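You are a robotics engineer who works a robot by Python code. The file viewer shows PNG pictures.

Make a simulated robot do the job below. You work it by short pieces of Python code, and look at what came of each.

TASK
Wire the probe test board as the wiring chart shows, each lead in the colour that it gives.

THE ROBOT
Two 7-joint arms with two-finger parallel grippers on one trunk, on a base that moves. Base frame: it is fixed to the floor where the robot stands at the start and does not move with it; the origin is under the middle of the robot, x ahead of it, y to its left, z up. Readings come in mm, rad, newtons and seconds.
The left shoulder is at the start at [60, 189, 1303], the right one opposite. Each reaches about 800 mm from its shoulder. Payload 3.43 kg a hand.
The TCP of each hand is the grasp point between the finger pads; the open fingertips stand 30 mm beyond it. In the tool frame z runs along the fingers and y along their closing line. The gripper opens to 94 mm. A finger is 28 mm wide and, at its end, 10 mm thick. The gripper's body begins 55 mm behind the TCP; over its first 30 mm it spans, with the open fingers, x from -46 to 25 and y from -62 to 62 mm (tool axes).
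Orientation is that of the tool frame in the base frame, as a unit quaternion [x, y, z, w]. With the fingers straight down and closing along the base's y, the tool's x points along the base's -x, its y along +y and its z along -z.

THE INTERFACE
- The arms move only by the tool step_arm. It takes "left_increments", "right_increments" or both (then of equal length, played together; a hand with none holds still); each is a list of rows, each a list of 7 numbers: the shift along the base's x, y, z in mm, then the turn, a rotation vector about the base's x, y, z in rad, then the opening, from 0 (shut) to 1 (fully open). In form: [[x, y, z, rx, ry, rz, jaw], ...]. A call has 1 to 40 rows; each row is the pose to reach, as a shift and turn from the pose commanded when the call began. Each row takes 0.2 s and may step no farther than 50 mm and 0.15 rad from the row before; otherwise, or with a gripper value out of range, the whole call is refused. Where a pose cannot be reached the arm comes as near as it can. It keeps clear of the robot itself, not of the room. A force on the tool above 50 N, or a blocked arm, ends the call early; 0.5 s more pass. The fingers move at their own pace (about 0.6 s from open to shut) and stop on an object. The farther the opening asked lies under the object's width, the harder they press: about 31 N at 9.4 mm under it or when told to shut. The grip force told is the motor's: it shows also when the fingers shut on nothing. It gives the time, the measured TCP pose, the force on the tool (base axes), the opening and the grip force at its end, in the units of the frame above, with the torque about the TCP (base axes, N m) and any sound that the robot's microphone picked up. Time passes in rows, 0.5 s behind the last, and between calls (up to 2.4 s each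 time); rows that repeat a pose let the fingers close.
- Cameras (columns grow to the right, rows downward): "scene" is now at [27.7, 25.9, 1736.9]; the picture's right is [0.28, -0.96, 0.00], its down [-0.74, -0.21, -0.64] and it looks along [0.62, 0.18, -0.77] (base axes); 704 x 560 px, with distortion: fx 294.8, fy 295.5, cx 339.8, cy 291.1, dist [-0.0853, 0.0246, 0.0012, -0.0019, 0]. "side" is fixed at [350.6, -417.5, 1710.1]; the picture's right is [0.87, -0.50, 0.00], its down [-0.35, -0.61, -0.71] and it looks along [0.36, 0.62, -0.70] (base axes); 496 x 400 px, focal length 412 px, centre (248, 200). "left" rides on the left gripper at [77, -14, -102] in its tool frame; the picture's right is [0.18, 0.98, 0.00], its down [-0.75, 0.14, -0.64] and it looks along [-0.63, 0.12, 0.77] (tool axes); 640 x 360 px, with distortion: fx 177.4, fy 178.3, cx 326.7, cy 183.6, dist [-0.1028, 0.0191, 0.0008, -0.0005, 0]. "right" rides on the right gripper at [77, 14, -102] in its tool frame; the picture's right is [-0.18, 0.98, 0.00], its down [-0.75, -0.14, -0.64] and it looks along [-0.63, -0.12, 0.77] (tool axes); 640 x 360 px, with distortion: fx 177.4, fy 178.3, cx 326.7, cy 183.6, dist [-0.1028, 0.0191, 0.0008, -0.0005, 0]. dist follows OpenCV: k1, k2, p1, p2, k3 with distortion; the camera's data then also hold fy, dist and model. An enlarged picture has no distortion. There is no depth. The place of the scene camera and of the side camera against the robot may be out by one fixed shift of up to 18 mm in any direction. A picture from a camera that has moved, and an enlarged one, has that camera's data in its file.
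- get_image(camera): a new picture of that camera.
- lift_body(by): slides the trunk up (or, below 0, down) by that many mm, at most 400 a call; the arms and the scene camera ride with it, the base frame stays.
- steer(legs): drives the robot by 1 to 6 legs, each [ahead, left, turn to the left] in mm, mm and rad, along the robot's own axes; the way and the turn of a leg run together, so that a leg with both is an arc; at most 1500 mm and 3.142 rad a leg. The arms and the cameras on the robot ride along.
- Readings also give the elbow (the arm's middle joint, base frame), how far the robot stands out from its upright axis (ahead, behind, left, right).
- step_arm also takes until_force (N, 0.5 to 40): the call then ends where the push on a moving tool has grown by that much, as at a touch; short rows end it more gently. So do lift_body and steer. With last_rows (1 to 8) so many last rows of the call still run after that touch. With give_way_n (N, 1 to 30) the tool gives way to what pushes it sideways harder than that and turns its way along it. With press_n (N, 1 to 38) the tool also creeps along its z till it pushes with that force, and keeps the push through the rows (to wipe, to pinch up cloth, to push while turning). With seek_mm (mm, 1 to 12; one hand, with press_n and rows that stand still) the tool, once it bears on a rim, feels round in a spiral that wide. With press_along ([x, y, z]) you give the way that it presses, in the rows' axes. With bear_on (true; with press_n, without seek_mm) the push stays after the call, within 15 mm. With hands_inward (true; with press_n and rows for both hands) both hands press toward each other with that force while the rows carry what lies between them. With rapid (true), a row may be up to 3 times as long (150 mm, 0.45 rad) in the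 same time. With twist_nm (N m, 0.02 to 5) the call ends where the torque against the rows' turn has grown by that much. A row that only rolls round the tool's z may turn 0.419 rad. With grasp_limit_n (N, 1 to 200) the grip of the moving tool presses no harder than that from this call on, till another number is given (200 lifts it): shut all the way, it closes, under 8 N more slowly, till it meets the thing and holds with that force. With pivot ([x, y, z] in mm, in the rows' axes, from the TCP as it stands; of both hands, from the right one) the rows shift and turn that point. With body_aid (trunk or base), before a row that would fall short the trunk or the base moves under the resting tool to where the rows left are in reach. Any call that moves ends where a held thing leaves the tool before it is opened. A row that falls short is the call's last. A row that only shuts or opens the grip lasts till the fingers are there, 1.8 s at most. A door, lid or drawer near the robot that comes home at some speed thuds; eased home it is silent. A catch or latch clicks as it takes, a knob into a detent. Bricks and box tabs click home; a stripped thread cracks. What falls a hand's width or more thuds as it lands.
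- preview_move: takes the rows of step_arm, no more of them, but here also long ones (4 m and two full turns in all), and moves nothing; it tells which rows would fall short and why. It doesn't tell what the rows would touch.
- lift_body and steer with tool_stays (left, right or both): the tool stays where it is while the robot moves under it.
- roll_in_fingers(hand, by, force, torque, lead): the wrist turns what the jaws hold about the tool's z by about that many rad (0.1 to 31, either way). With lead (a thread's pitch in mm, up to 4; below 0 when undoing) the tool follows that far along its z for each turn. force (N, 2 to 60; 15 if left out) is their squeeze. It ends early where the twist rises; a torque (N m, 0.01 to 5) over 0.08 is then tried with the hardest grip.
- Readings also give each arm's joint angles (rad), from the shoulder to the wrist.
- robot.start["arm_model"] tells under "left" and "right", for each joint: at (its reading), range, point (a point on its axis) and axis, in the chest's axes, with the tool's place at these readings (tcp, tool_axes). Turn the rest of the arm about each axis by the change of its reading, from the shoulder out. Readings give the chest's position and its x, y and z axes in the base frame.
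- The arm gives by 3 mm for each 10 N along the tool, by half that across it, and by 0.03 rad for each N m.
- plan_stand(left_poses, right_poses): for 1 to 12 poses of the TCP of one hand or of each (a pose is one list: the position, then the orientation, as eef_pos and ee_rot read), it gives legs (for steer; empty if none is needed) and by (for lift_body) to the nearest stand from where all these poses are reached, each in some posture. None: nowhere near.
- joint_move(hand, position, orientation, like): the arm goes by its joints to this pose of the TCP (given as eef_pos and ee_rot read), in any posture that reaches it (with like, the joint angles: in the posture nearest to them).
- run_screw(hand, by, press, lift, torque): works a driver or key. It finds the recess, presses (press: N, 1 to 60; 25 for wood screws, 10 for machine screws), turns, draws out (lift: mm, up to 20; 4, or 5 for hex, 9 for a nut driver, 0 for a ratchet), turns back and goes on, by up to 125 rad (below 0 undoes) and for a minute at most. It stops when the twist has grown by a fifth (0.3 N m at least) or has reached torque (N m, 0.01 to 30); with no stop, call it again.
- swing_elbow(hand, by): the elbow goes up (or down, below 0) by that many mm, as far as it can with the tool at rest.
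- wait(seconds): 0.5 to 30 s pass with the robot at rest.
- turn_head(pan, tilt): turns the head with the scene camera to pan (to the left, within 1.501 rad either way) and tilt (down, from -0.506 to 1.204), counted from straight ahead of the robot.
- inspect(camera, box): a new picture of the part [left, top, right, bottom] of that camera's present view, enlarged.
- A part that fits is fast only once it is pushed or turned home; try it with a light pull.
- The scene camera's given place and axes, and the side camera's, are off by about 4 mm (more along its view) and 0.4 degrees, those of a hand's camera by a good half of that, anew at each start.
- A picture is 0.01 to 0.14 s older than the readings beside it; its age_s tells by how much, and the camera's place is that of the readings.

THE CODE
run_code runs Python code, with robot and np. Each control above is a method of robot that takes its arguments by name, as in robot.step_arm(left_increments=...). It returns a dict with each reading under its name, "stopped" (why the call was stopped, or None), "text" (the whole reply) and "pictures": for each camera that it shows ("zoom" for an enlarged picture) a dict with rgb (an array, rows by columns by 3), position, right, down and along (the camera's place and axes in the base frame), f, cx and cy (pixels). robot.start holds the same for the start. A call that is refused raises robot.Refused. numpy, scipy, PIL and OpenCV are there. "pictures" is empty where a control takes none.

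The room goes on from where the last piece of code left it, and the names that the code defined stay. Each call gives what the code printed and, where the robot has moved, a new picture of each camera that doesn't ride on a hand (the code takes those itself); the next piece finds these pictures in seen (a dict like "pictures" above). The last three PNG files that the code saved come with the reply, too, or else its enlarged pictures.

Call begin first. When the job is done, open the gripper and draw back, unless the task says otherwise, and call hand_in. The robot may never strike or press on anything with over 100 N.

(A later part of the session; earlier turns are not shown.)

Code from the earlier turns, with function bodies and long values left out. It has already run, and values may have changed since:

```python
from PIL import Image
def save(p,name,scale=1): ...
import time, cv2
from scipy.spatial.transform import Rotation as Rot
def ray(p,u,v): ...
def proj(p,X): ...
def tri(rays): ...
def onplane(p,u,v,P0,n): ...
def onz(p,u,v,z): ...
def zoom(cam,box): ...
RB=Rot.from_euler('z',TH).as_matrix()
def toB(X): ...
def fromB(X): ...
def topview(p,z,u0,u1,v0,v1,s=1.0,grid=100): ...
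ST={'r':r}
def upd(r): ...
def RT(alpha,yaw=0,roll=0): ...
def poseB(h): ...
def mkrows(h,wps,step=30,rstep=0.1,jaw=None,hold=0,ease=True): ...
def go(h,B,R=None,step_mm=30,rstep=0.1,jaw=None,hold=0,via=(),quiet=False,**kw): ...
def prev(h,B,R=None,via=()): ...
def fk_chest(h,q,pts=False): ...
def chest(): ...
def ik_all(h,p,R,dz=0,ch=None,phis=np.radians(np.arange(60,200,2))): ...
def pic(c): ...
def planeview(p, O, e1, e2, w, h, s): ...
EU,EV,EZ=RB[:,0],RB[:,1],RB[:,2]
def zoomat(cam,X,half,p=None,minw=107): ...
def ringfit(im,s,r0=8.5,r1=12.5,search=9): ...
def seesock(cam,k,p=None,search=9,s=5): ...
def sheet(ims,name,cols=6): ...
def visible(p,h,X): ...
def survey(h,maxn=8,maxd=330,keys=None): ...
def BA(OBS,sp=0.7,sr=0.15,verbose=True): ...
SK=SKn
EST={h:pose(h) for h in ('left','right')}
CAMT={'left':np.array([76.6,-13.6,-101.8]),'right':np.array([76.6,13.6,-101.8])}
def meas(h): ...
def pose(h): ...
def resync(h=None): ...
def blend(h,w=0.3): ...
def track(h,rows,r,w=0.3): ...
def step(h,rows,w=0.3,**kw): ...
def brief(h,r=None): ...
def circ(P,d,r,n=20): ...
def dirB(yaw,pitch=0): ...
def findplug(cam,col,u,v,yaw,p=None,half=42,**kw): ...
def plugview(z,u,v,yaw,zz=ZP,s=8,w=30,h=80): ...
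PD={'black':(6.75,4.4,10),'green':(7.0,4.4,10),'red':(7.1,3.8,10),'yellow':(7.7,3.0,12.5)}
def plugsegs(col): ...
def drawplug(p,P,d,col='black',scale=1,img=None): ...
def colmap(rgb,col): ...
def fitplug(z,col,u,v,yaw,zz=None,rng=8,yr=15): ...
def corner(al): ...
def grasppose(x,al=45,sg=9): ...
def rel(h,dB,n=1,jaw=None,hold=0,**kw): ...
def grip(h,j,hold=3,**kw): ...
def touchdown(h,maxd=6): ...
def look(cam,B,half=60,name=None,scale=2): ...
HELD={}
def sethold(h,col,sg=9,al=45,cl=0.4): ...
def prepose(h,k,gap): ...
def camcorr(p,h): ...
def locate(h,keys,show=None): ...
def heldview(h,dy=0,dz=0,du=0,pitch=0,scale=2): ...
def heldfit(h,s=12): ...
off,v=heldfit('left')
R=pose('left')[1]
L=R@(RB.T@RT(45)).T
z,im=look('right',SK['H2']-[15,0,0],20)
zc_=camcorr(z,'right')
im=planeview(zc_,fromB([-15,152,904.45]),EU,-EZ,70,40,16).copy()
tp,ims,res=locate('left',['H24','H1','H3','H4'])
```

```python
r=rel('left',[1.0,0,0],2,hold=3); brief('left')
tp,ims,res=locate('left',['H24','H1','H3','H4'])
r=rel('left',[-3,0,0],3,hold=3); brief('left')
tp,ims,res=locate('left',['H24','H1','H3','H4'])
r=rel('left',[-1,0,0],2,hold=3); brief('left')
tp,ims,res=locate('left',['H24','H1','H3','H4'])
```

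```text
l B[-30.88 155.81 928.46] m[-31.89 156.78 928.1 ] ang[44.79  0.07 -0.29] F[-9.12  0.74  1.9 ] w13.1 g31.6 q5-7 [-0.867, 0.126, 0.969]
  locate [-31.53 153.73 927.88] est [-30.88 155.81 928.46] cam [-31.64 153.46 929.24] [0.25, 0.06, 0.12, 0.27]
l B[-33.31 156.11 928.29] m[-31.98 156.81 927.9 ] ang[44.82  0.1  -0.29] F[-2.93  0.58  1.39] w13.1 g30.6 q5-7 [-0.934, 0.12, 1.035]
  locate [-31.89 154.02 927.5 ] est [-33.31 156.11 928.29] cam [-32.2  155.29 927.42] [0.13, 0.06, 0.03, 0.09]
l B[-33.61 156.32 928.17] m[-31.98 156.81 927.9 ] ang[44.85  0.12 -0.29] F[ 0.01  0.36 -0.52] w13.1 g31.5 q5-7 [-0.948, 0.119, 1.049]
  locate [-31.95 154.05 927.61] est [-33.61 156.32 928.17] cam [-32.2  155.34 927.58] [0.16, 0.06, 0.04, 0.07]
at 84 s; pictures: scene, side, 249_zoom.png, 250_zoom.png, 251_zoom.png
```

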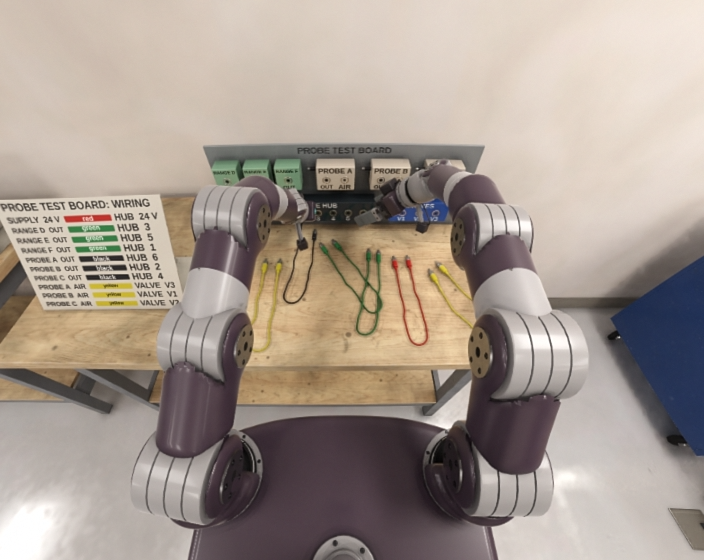

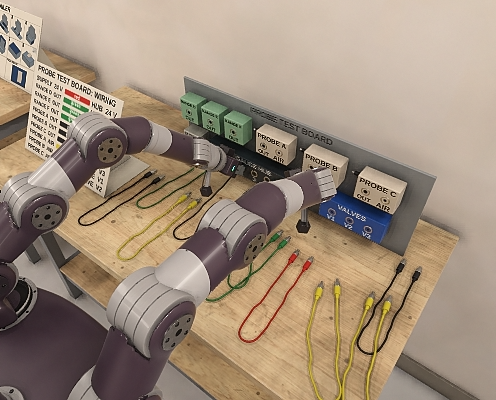

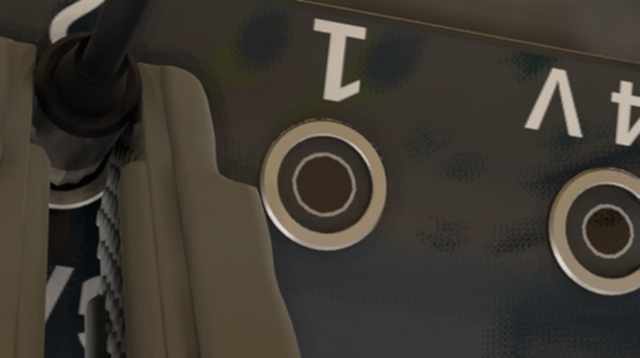

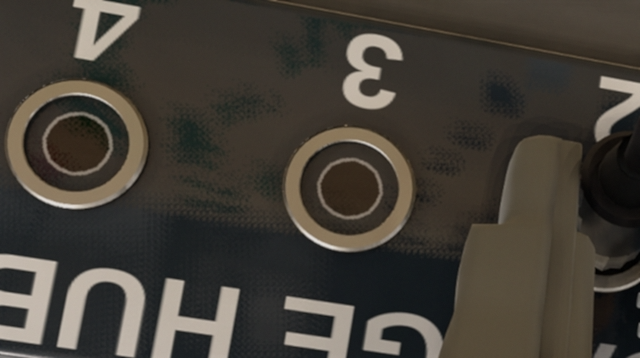

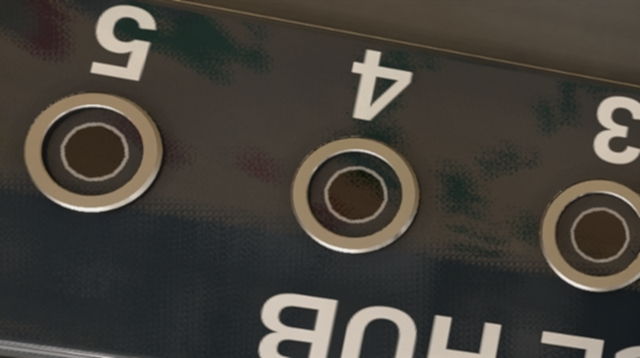

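```python
r=rel('left',[6,0,0],6,hold=3); brief('left')
tp,ims,res=locate('left',['H24','H1','H3','H4'])
r=rel('left',[-7.5,0,0],6,hold=3); brief('left')
tp,ims,res=locate('left',['H24','H1','H3','H4'])
r=rel('left',[1.5,0,0],2,hold=3); brief('left')
tp,ims,res=locate('left',['H24','H1','H3','H4'])
resync('left')
grip('left',0.28); rel('left',[-25,0,25],3); rel('left',[-40,0,20],3,hold=1); brief('left')
look('right',SK['H2']-[15,0,0],25,'a.png'); save(pic('left'),'l.png',2)
```

```text
l B[-28.87 156.51 928.15] m[-31.81 156.96 928.1 ] ang[44.83  0.04 -0.24] F[-13.29   0.15   1.98] w13.1 g31.0 q5-7 [-0.838, 0.127, 0.934]
  locate [-31.41 154.37 928.04] est [-28.87 156.51 928.15] cam [-32.28 155.22 928.76] [0.06, 0.05, 0.05, 0.21]
l B[-35.1  156.66 927.99] m[-32.12 156.98 927.6 ] ang[45.   -0.01 -0.24] F[1.39 0.46 1.2 ] w13.1 g31.2 q5-7 [-1.021, 0.11, 1.117]
  locate [-32.32 154.5  926.85] est [-35.1  156.66 927.99] cam [-32.26 155.77 927.13] [0.2, 0.11, 0.1, 0.07]
l B[-33.15 156.75 927.9 ] m[-32.12 156.98 927.7 ] ang[45.09 -0.05 -0.24] F[0.7  0.01 0.15] w13.1 g31.1 q5-7 [-0.993, 0.112, 1.089]
  locate [-32.13 154.68 927.26] est [-33.15 156.75 927.9 ] cam [-32.96 155.99 928.12] [0.11, 0.08, 0.03, 0.07]
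l B[-96.92 156.55 973.04] m[-96.43 155.96 973.2 ] ang[45.2  -0.26 -0.24] F[ 0.07  0.95 -0.1 ] w26.1 g0.1 q5-7 [-1.494, 0.108, 1.606]
at 93 s; pictures: scene, side, a.png, l.png
```

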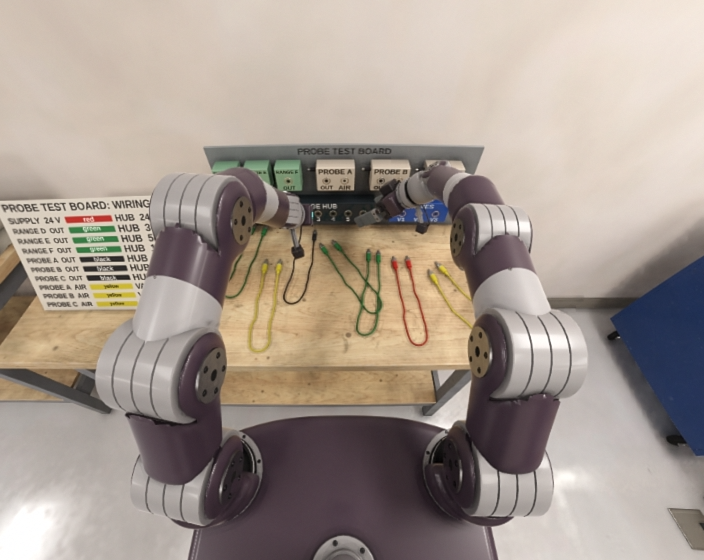

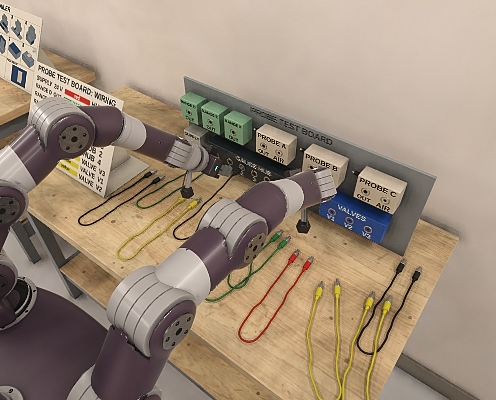

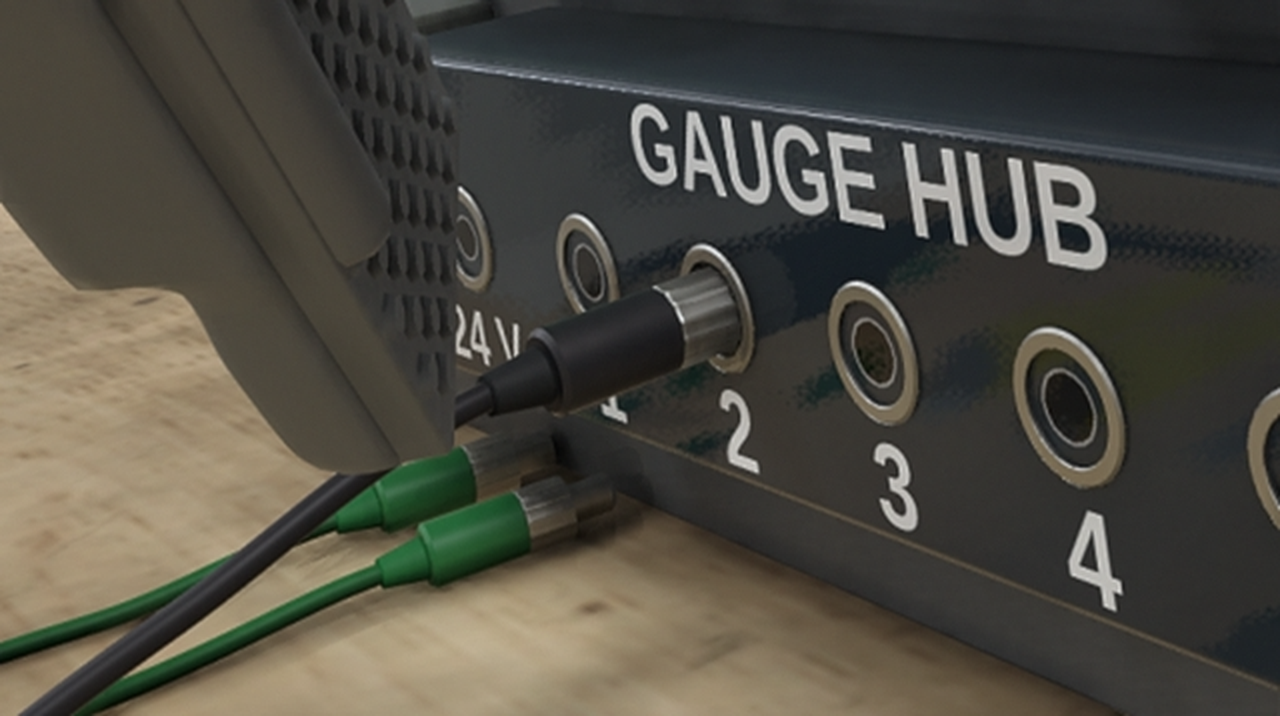

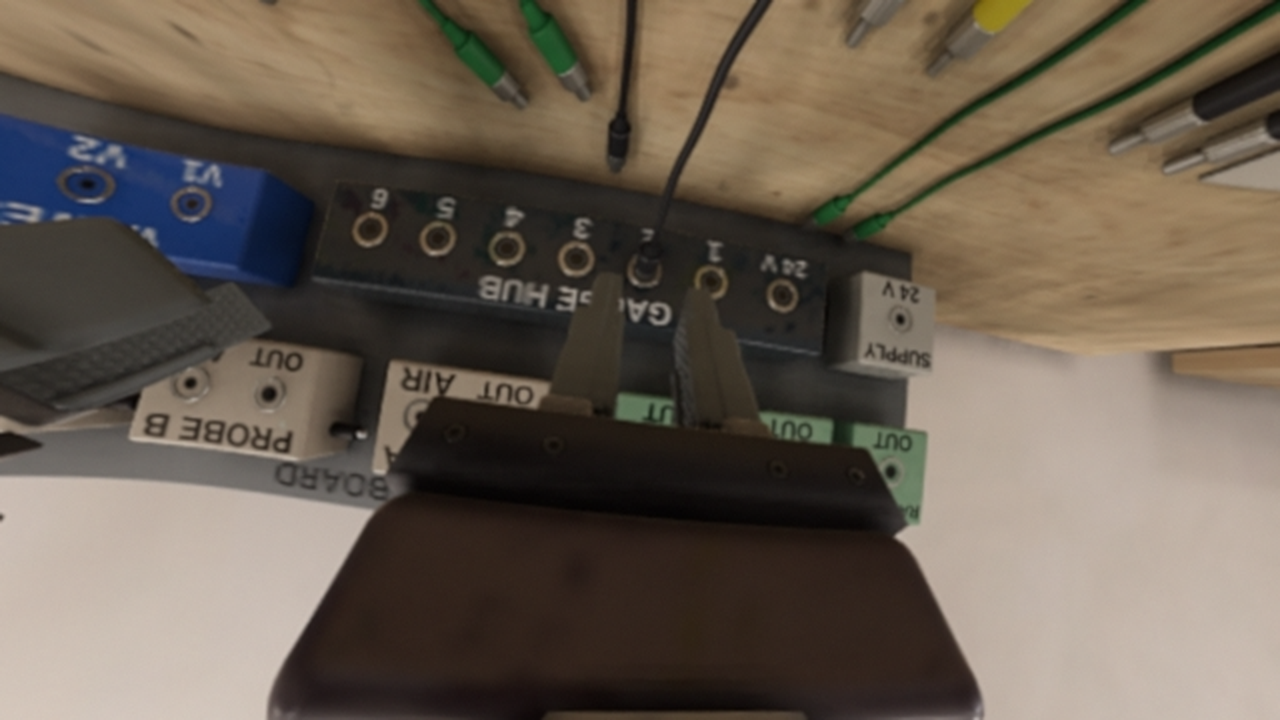

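```python
go('right',[-230,-260,1100],RT(35,0),jaw=0.3,via=[([-130,-120,1040],RT(45,40))]); go('left',[-230,340,1100],RT(35))
def overview(name='t.png',z=827):
    p=pic('scene'); pts=proj(p,fromB([[60,520,z],[60,-480,z],[-470,520,z],[-470,-480,z]]))
    l,t=pts.min(0); r_,b=pts.max(0)
    zz=zoom('scene',[max(l,0),max(t-40,0),min(r_,704),min(b,560)]); zz=dict(zz); zz['position']=zz['position']+SCOFF
    topview(zz,z,-480,80,-480,520,1.45).save(name); return zz
SCOFF=RB@np.array([5,0,-8.])
overview(); look('side',[-120,150,860],170,'a.png')
```

```text
r B[-230.24 -260.04 1100.36] m[-230.8  -260.12 1101.2 ] ang[35.05  0.04  0.06] F[ 0.87 -0.25 -0.4 ] w28.6 g0.0 q5-7 [0.365, 0.552, -0.579]
l B[-230.1   339.75 1100.69] m[-230.32  339.18 1102.3 ] ang[34.98 -0.02  0.09] F[-0.72  0.08 -0.4 ] w26.1 g0.0 q5-7 [-2.731, -0.456, 2.503]
at 99 s; pictures: scene, side, t.png, a.png
```

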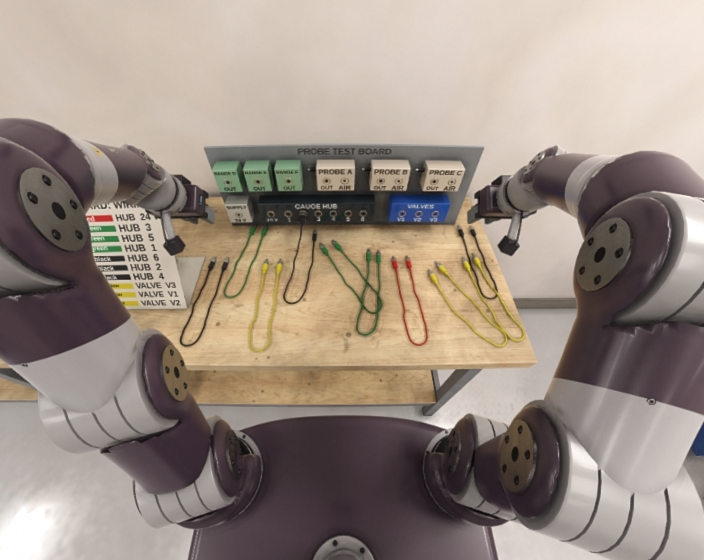

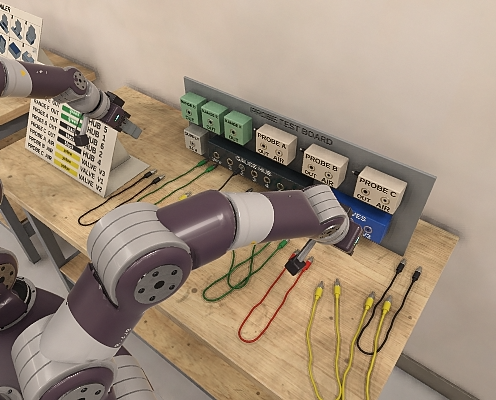

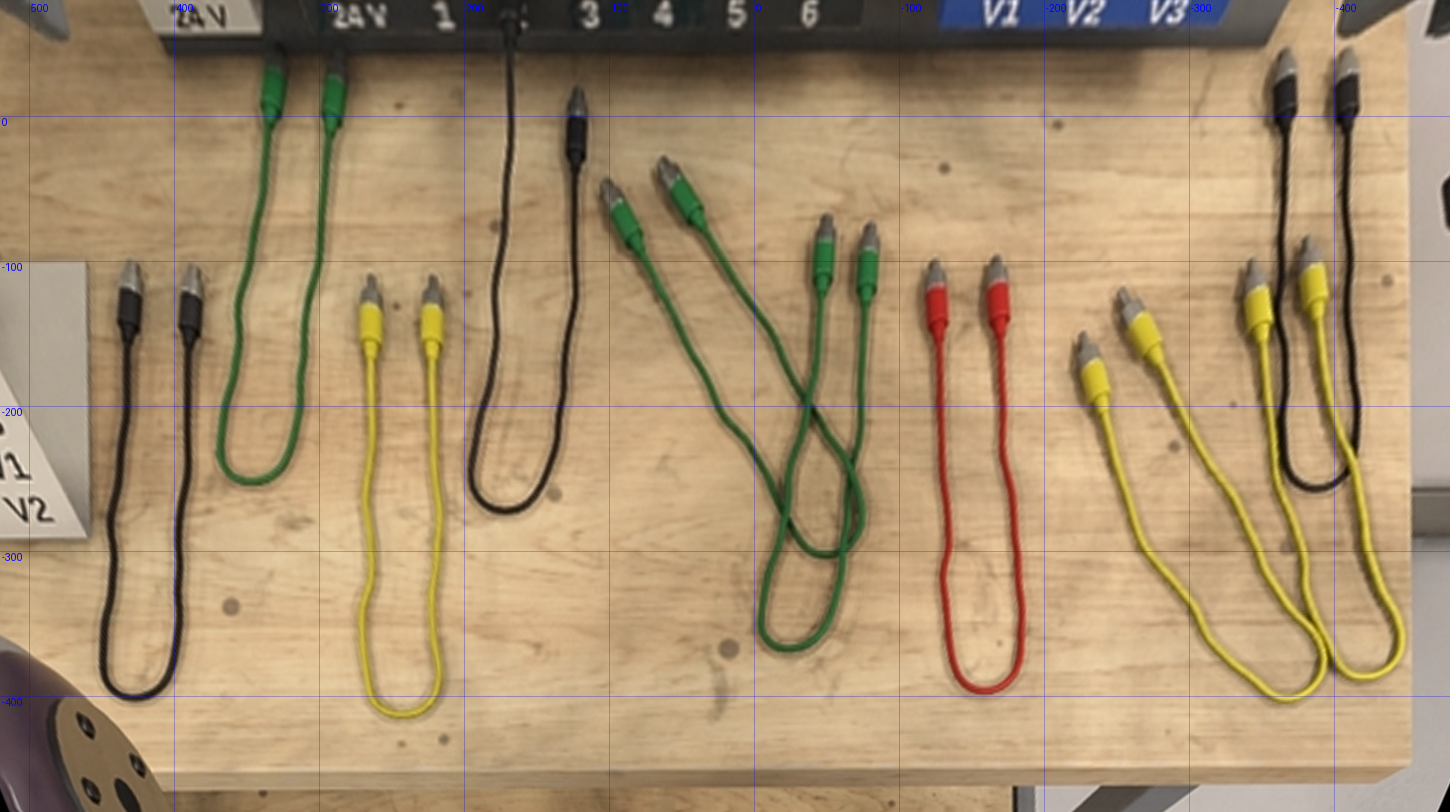

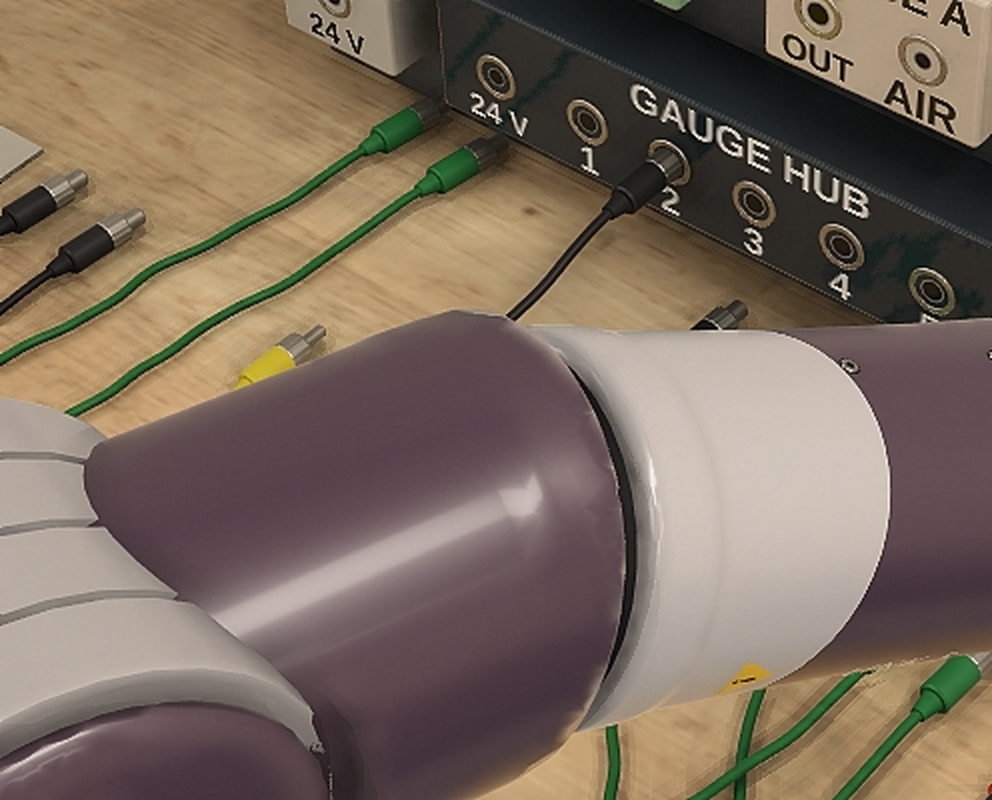

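```python
zs2=zoom('side',[10,80,160,210]); save(zs2,'a.png',2)
zc2=zoom('scene',[40,170,240,330]); save(zc2,'b.png',1.5)
print(toB(chest()[0]))
def feas(h,B,R,dz=0,dv=0,du=0):
    c0,C=chest(); o=[x for x in ik_all(h,fromB(B),R,dz,(c0+RB@np.array([du,dv,0]),C)) if x[2]>0.06]
    return (round(min(x[0] for x in o)),round(max(x[0] for x in o))) if o else None
for dz in (0,80,160):
    print(dz,[feas('left',B,R,dz,210) for B,R in [([-412,243,850],RT(0,-90)),([-412,243,1150],RT(0,-90)),([-370,490,850],RT(0)),([-370,600,1150],RT(0)),([-250,345,850],RT(0,-90)),([-32,353,928],RT(45)),([-32,182,1043],RT(45)),([-32,200,928],RT(45))]],[feas('right',B,R,dz,210) for B,R in [([-100,290,851],RT(45)),([-32,253,928],RT(45)),([-32,182,1043],RT(45))]])
```

```text
[-743.2    38.42 1081.6 ]
0 [(140, 164), None, (142, 166), None, (130, 146), (110, 130), (90, 100), (104, 118)] [(120, 142), (108, 124), (96, 114)]
80 [(150, 174), None, (152, 178), None, (130, 154), (118, 138), (100, 112), (112, 124)] [(128, 146), (114, 130), (106, 124)]
160 [(156, 182), (130, 138), (160, 184), (130, 136), (134, 158), (124, 140), (108, 120), (114, 124)] [(132, 146), (120, 132), (114, 132)]
at 99 s; pictures: a.png, b.png
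```

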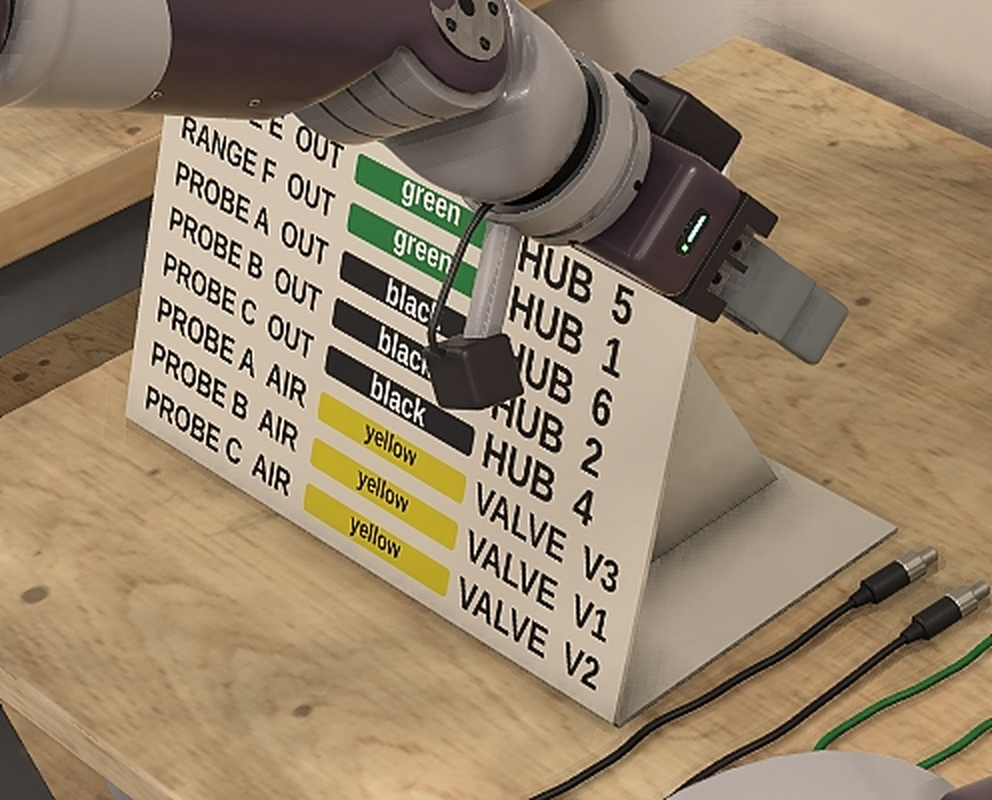

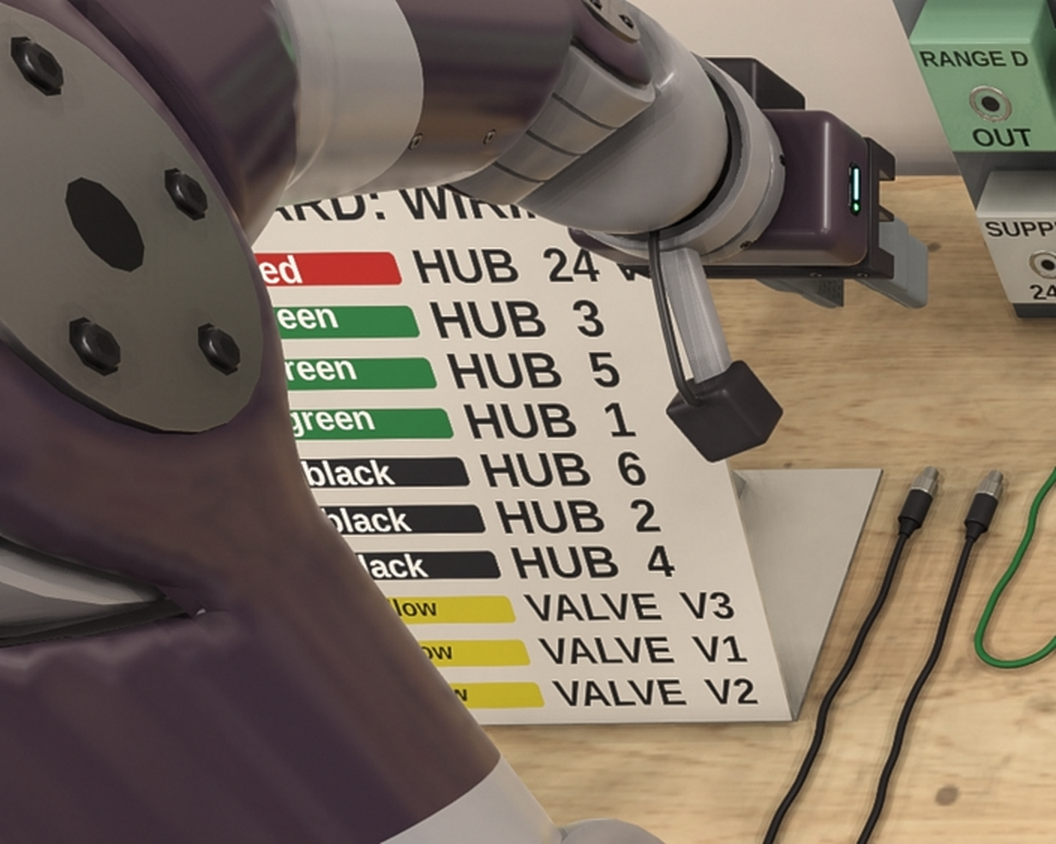

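```python
ps=pic('side'); print(toB(onplane(ps,122,100,fromB([0,462,0]),EV)))
def qnow(h): return np.array(ST['r'][h+'_joint angles'])
def jmove(h,B,R,like=None):
    kw={} if like is None else dict(like=[float(x) for x in like])
    r=upd(robot.joint_move(hand=h,position=[float(x) for x in fromB(B)],orientation=[float(x) for x in Rot.from_matrix(R).as_quat()],**kw))
    EST[h]=(fromB(B),R); blend(h); brief(h); return r
def fixwrist(h,lim=1.75):
    q=qnow(h)
    if abs(q[4])>lim and -q[5]<0.93:
        q2=q.copy(); q2[4]-=np.sign(q[4])*np.pi; q2[5]=-q[5]; q2[6]=(q[6]+2*np.pi)%(2*np.pi)-np.pi
        jmove(h,toB(pose(h)[0]),pose(h)[1],q2)
def base(du=0,dv=0,dz=0,**kw):
    old={h:pose(h) for h in('left','right')}
    if du or dv: r=upd(robot.steer(legs=[[du,dv,0]],**kw)); print('steer',r['stopped'])
    if dz: r=upd(robot.lift_body(by=dz,**kw)); print('lift',r['stopped'])
    upd(robot.wait(seconds=1)); resync(); print('base',toB(chest()[0]),ST['r']['robot x, y, heading'][2]); brief('left'); brief('right')
go('left',[-230,150,1100],RT(35)); fixwrist('left')
go('left',[-300,130,1080],RT(15)); go('right',[-260,-220,1080],RT(30))
base(0,210,100)
```

```text
[-145.2  462.  1099.7]
  ! left off by [ -0.88 139.83  -0.6 ] [-0.15  0.16 -0.11]
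l B[-230.88  289.83 1099.4 ] m[-230.88  289.83 1099.4 ] ang[34.85 -0.11 -0.15] F[ 0.82  0.42 -0.5 ] w26.1 g0.2 q5-7 [-2.862, -0.403, 2.735] | left hand out of reach, approached as far as the arm can: row 2 (row 2: joint 5 at its end (1 is at the shoulder); short by 4.0 mm and 0.0 rad)
l B[-231.07  289.77 1099.25] m[-231.5   289.65 1098.9 ] ang[34.86 -0.16 -0.1 ] F[0.22 0.02 0.3 ] w26.1 g0.0 q5-7 [0.279, 0.4, -0.414]
l B[-300.34  130.31 1079.82] m[-301.13  131.02 1079.4 ] ang[15.    0.01 -0.02] F[ 0.09 -0.04 -0.1 ] w26.1 g0.1 q5-7 [-0.105, 0.771, 0.354]
r B[-259.88 -220.07 1080.09] m[-259.61 -220.23 1080.3 ] ang[30.03 -0.01 -0.06] F[-0.32 -0.52  0.1 ] w28.6 g0.1 q5-7 [0.218, 0.511, -0.38]
steer None
lift None
base [-743.52  248.16 1185.5 ] 0.392
l B[-300.   338.  1180.2] m[-300.   338.  1180.2] ang[15.09 -0.22 -0.05] F[-0.1  -0.08  0.01] w26.1 g0.1 q5-7 [-0.105, 0.759, 0.354]
r B[-259.92  -12.54 1177.6 ] m[-259.92  -12.54 1177.6 ] ang[30.09 -0.27 -0.26] F[-0.15  0.06 -0.1 ] w28.6 g0.2 q5-7 [0.218, 0.513, -0.38]
at 113 s; pictures: scene, side
```

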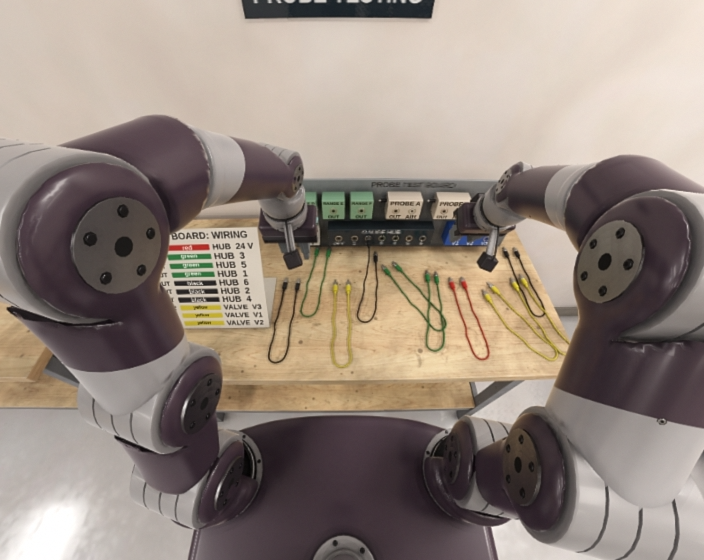

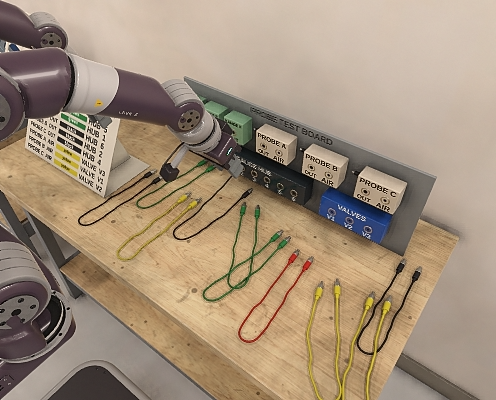

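```python
def sgo(h,B,R=None,via=(),**kw):
    t=prev(h,B,R,via)
    if 'every row is in reach' not in t:
        fixwrist(h,1.5); t=prev(h,B,R,via)
        if 'every row is in reach' not in t: raise Exception(t)
    return go(h,B,R,via=via,**kw)
def tv(cam,u,v,half=60,z=822.5,name='a.png',s=None,p=None):
    zz=zoomat(cam,fromB([u,v,z]),half,p,minw=107 if cam in('left','right') else 118 if cam=='scene' else 83)
    if cam in('left','right'): zz=camcorr(zz,cam)
    im=topview(zz,z,u-half,u+half,v-half*1.4,v+half*1.4,s or 380/half,10 if half<=70 else 50)
    if name: im.save(name)
    return im
sgo('left',[-412,255,900],RT(0,-90),via=[([-400,260,1020],RT(0,-45))],jaw=0.27,hold=2)
tv('left',-395,243,45)
```

```text
l B[-412.28  255.02  900.  ] m[-412.92  255.05  900.  ] ang[  0.   -89.99  -0.12] F[ 0.01 -0.26 -0.17] w26.1 g0.1 q5-7 [0.003, 0.119, -0.981]
at 117 s; pictures: scene, side, a.png
```

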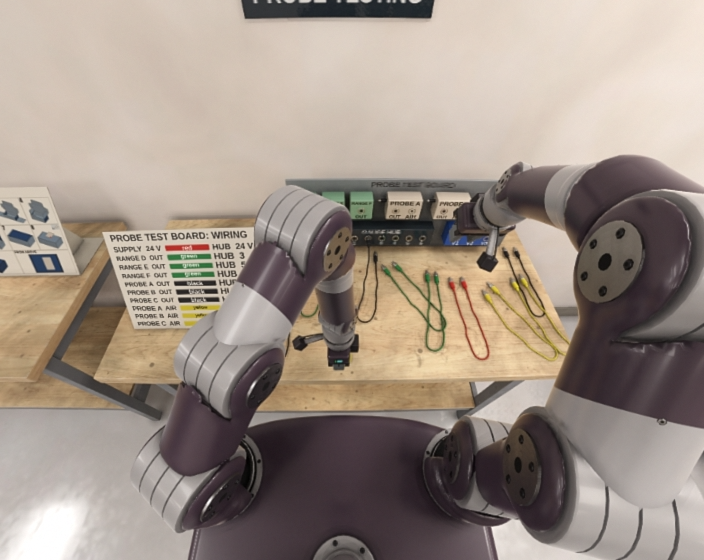

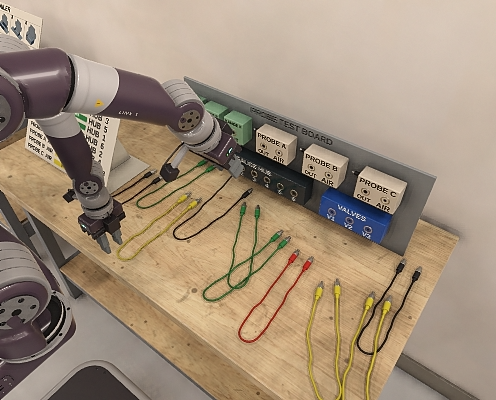

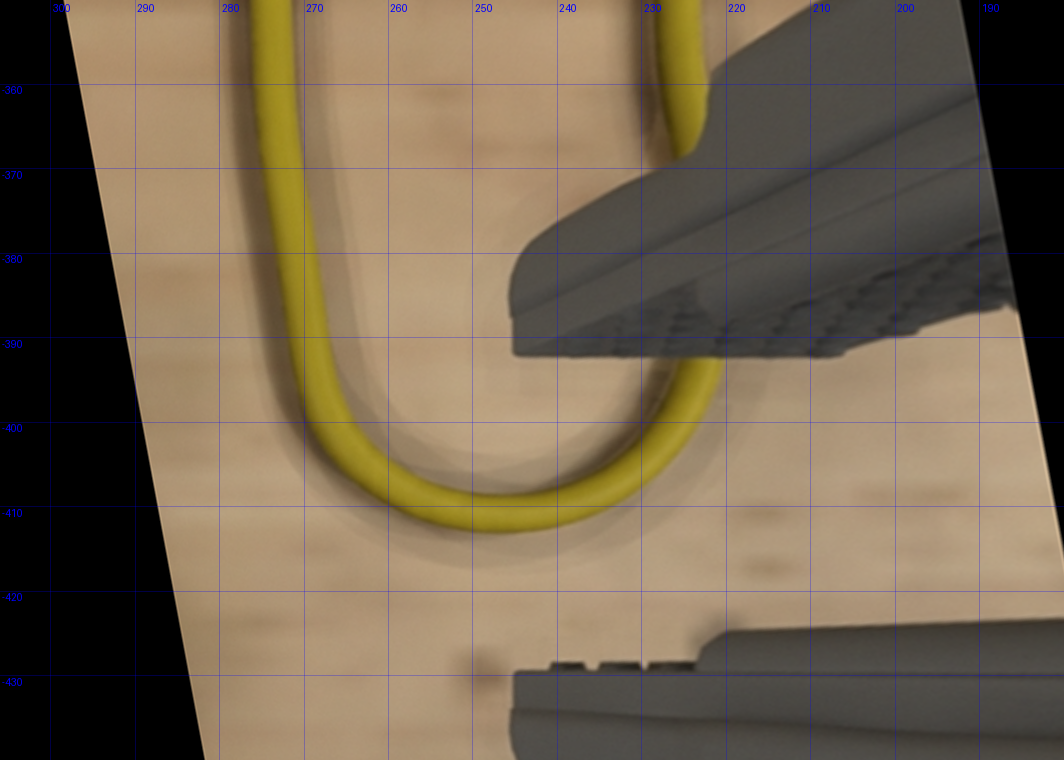

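```python
go('left',[-409,246,854],RT(0,-90),jaw=0.25); touchdown('left',8); brief('left')
rel('left',[0,0,0.4]); grip('left',0.015,4); brief('left')
rel('left',[15,0,100],8,hold=2); brief('left')
look('side',[-300,246,870],150,'a.png')
```

```text
l B[-409.24  246.12  853.55] m[-409.8  246.4  852.5] ang[ -0.07 -89.96   0.04] F[0.39 0.16 0.9 ] w22.9 g0.1 q5-7 [-0.087, 0.047, -0.871]
l B[-409.79  246.46  851.1 ] m[-411.07  247.25  851.1 ] ang[ -0.07 -89.96   0.04] F[-0.72  0.62  0.3 ] w22.9 g0.1 q5-7 [-0.103, 0.04, -0.855] STOP:stopped in row 8 (left hand): the force on the tool changed by as much as was asked; the commanded pose now lies on the row's line, as far along as the tool got
l B[-409.61  246.42  851.03] m[-409.45  246.47  850.7 ] ang[ -0.17 -89.94   0.06] F[ 0.22 -0.03 -0.16] w3.9 g31.1 q5-7 [-0.103, 0.047, -0.855]
l B[-394.89  246.45  950.93] m[-395.56  246.55  950.7 ] ang[ -0.17 -89.91   0.05] F[-0.02  0.03 -0.22] w3.9 g30.7 q5-7 [-0.016, 0.298, -0.969]
at 125 s; pictures: scene, side, a.png
```

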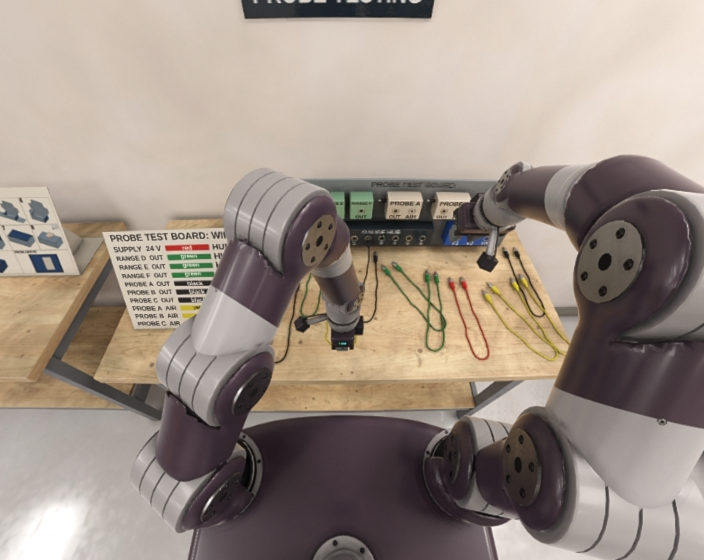

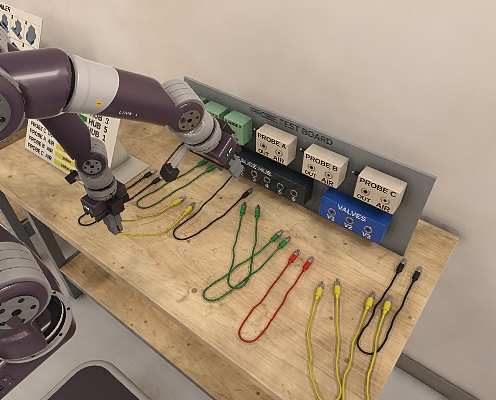

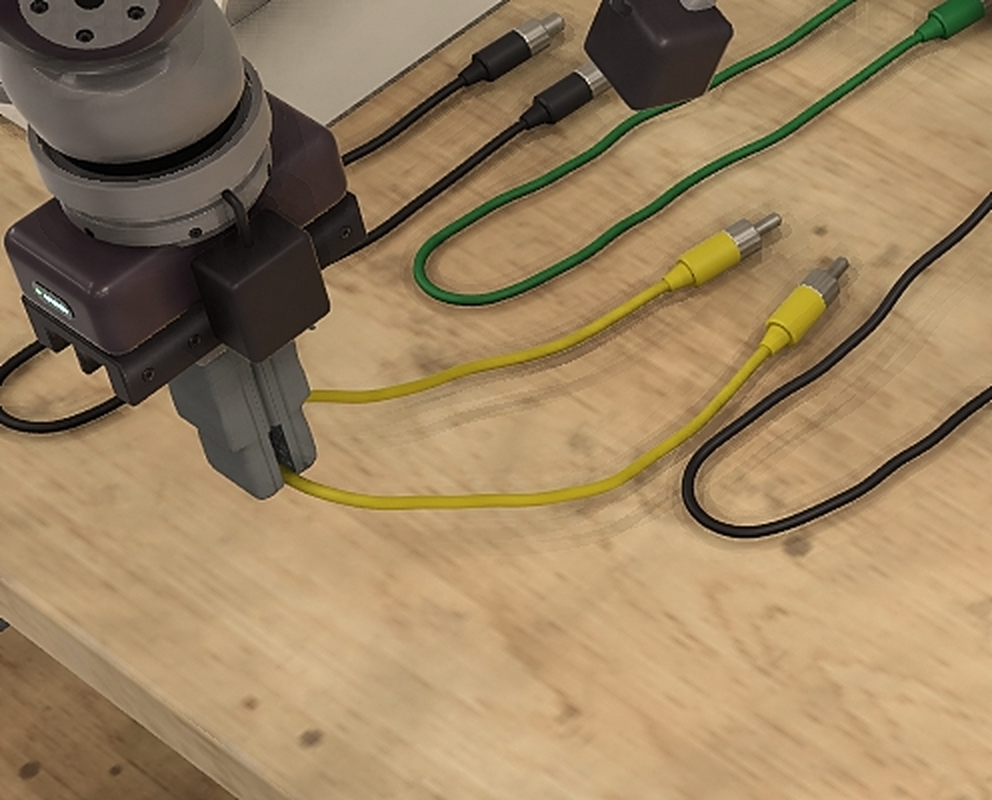

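```python
sgo('left',[-290,246,1160],RT(0,-90),via=[([-350,246,1050],RT(0,-90))],step_mm=15,hold=4)
look('side',[-240,246,970],200,'a.png'); look('right',[-240,246,900],150,'b.png')
```

```text
Traceback (most recent call last):
  File "code35", line 2, in <module>
    sgo('left',[-290,246,1160],RT(0,-90),via=[([-350,246,1050],RT(0,-90))],step_mm=15,hold=4)
    ~~~^^^^^^^^^^^^^^^^^^^^^^^^^^^^^^^^^^^^^^^^^^^^^^^^^^^^^^^^^^^^^^^^^^^^^^^^^^^^^^^^^^^^^^
  File "code33", line 6, in sgo
    if 'every row is in reach' not in t: raise Exception(t)
                                         ^^^^^^^^^^^^^^^^^^
Exception: left hand would fall short: row 4 (row 4: joint 6 at its end (1 is at the shoulder); short by 41.0 mm and 0.0 rad; the last pose is in reach with the trunk moved by 50.0 mm; with body_aid the robot looks for a place from which the rows are in reach)
at 126 s; pictures: scene, side
```

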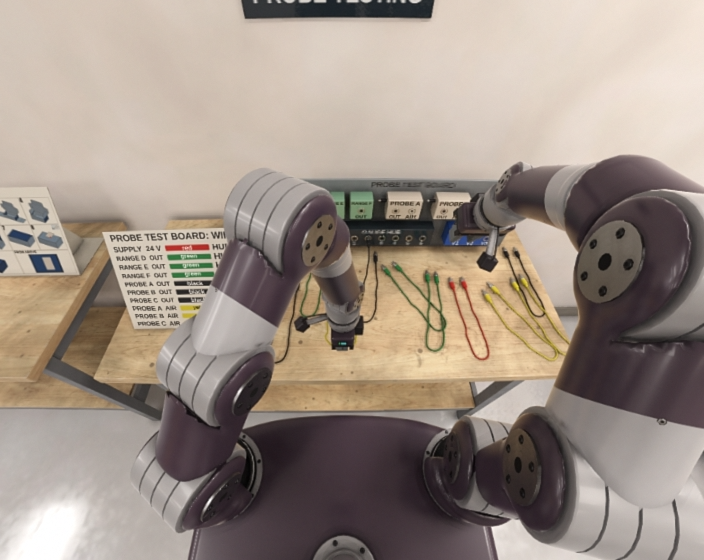

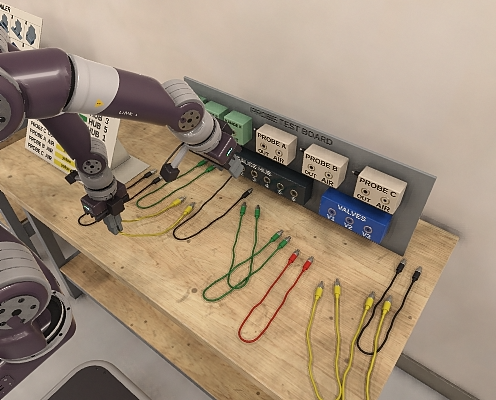

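```python
sgo('left',[-320,246,1060],RT(0,-90),via=[([-360,246,1020],RT(0,-90))],step_mm=15,hold=1)
base(dz=100)
look('side',[-240,246,970],200,'a.png'); look('right',[-240,246,900],150,'b.png')
```

```text
l B[-319.68  245.75 1059.94] m[-318.93  245.17 1059.8 ] ang[  0.08 -89.99   0.01] F[-0.65 -0.27 -0.4 ] w3.9 g31.0 q5-7 [0.005, 0.752, -1.091]
lift None
base [-742.85  248.21 1286.7 ] 0.392
l B[-319.29  245.86 1158.7 ] m[-319.29  245.86 1158.7 ] ang[  0.25 -89.95   0.03] F[ 0.01  0.23 -0.43] w3.9 g30.8 q5-7 [0.005, 0.75, -1.093]
r B[-260.13  -13.32 1280.6 ] m[-260.13  -13.32 1280.6 ] ang[30.11 -0.13 -0.18] F[ 0.08 -0.09 -0.12] w28.6 g0.0 q5-7 [0.218, 0.51, -0.382]
Traceback (most recent call last):
  File "code36", line 4, in <module>
    look('side',[-240,246,970],200,'a.png'); look('right',[-240,246,900],150,'b.png')
                                             ~~~~^^^^^^^^^^^^^^^^^^^^^^^^^^^^^^^^^^^^
  File "code23", line 17, in look
    im=z['rgb'][::-1,::-1] if cam in('left','right') else z['rgb']
       ~^^^^^^^
TypeError: 'NoneType' object is not subscriptable
at 132 s; pictures: scene, side, a.png
```

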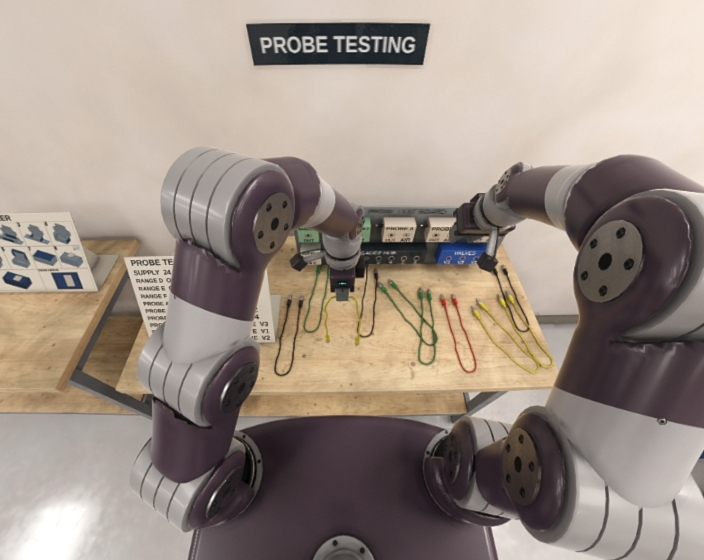

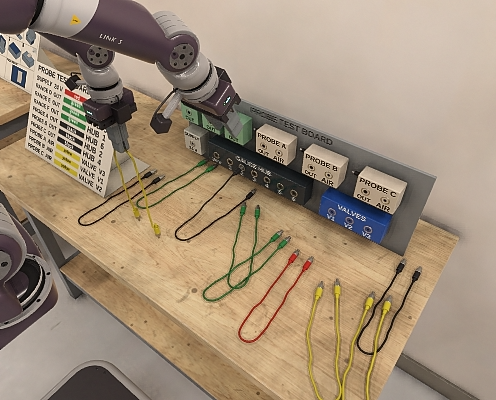

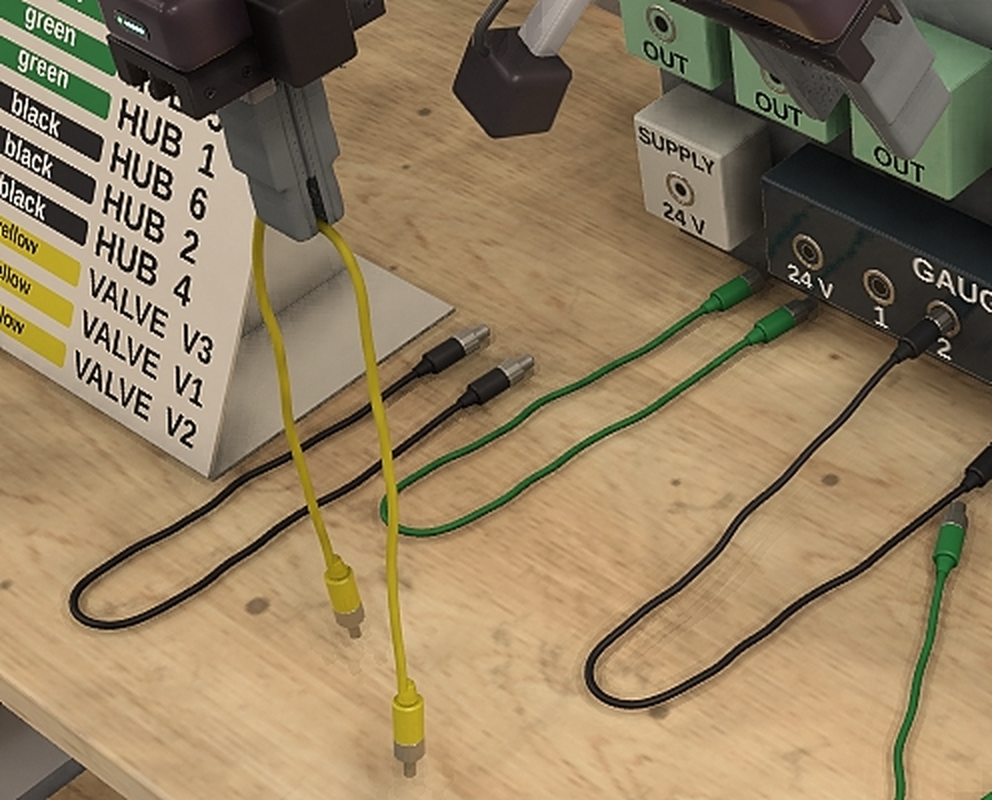

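```python
p=pic('scene'); print([toB(onz(p,*q,828)) for q in [(113,393),(273,342),(273,391)]])
sgo('left',[-366,760,1175],RT(0,0),via=[([-366,300,1185],RT(0,-70)),([-366,450,1185],RT(0,0))],step_mm=20,hold=5)
look('side',[-366,700,950],230,'a.png')
```

```text
[array([-468.29,  945.97,  828.  ]), array([-291.34,  467.85,  828.  ]), array([-453.08,  447.97,  828.  ])]
l B[-366.11  759.93 1175.12] m[-366.38  759.77 1175.4 ] ang[-0.11 -0.08 -0.01] F[-0.02 -0.06 -0.55] w3.9 g31.0 q5-7 [-0.003, 0.904, -0.792]
at 144 s; pictures: scene, side, a.png
```

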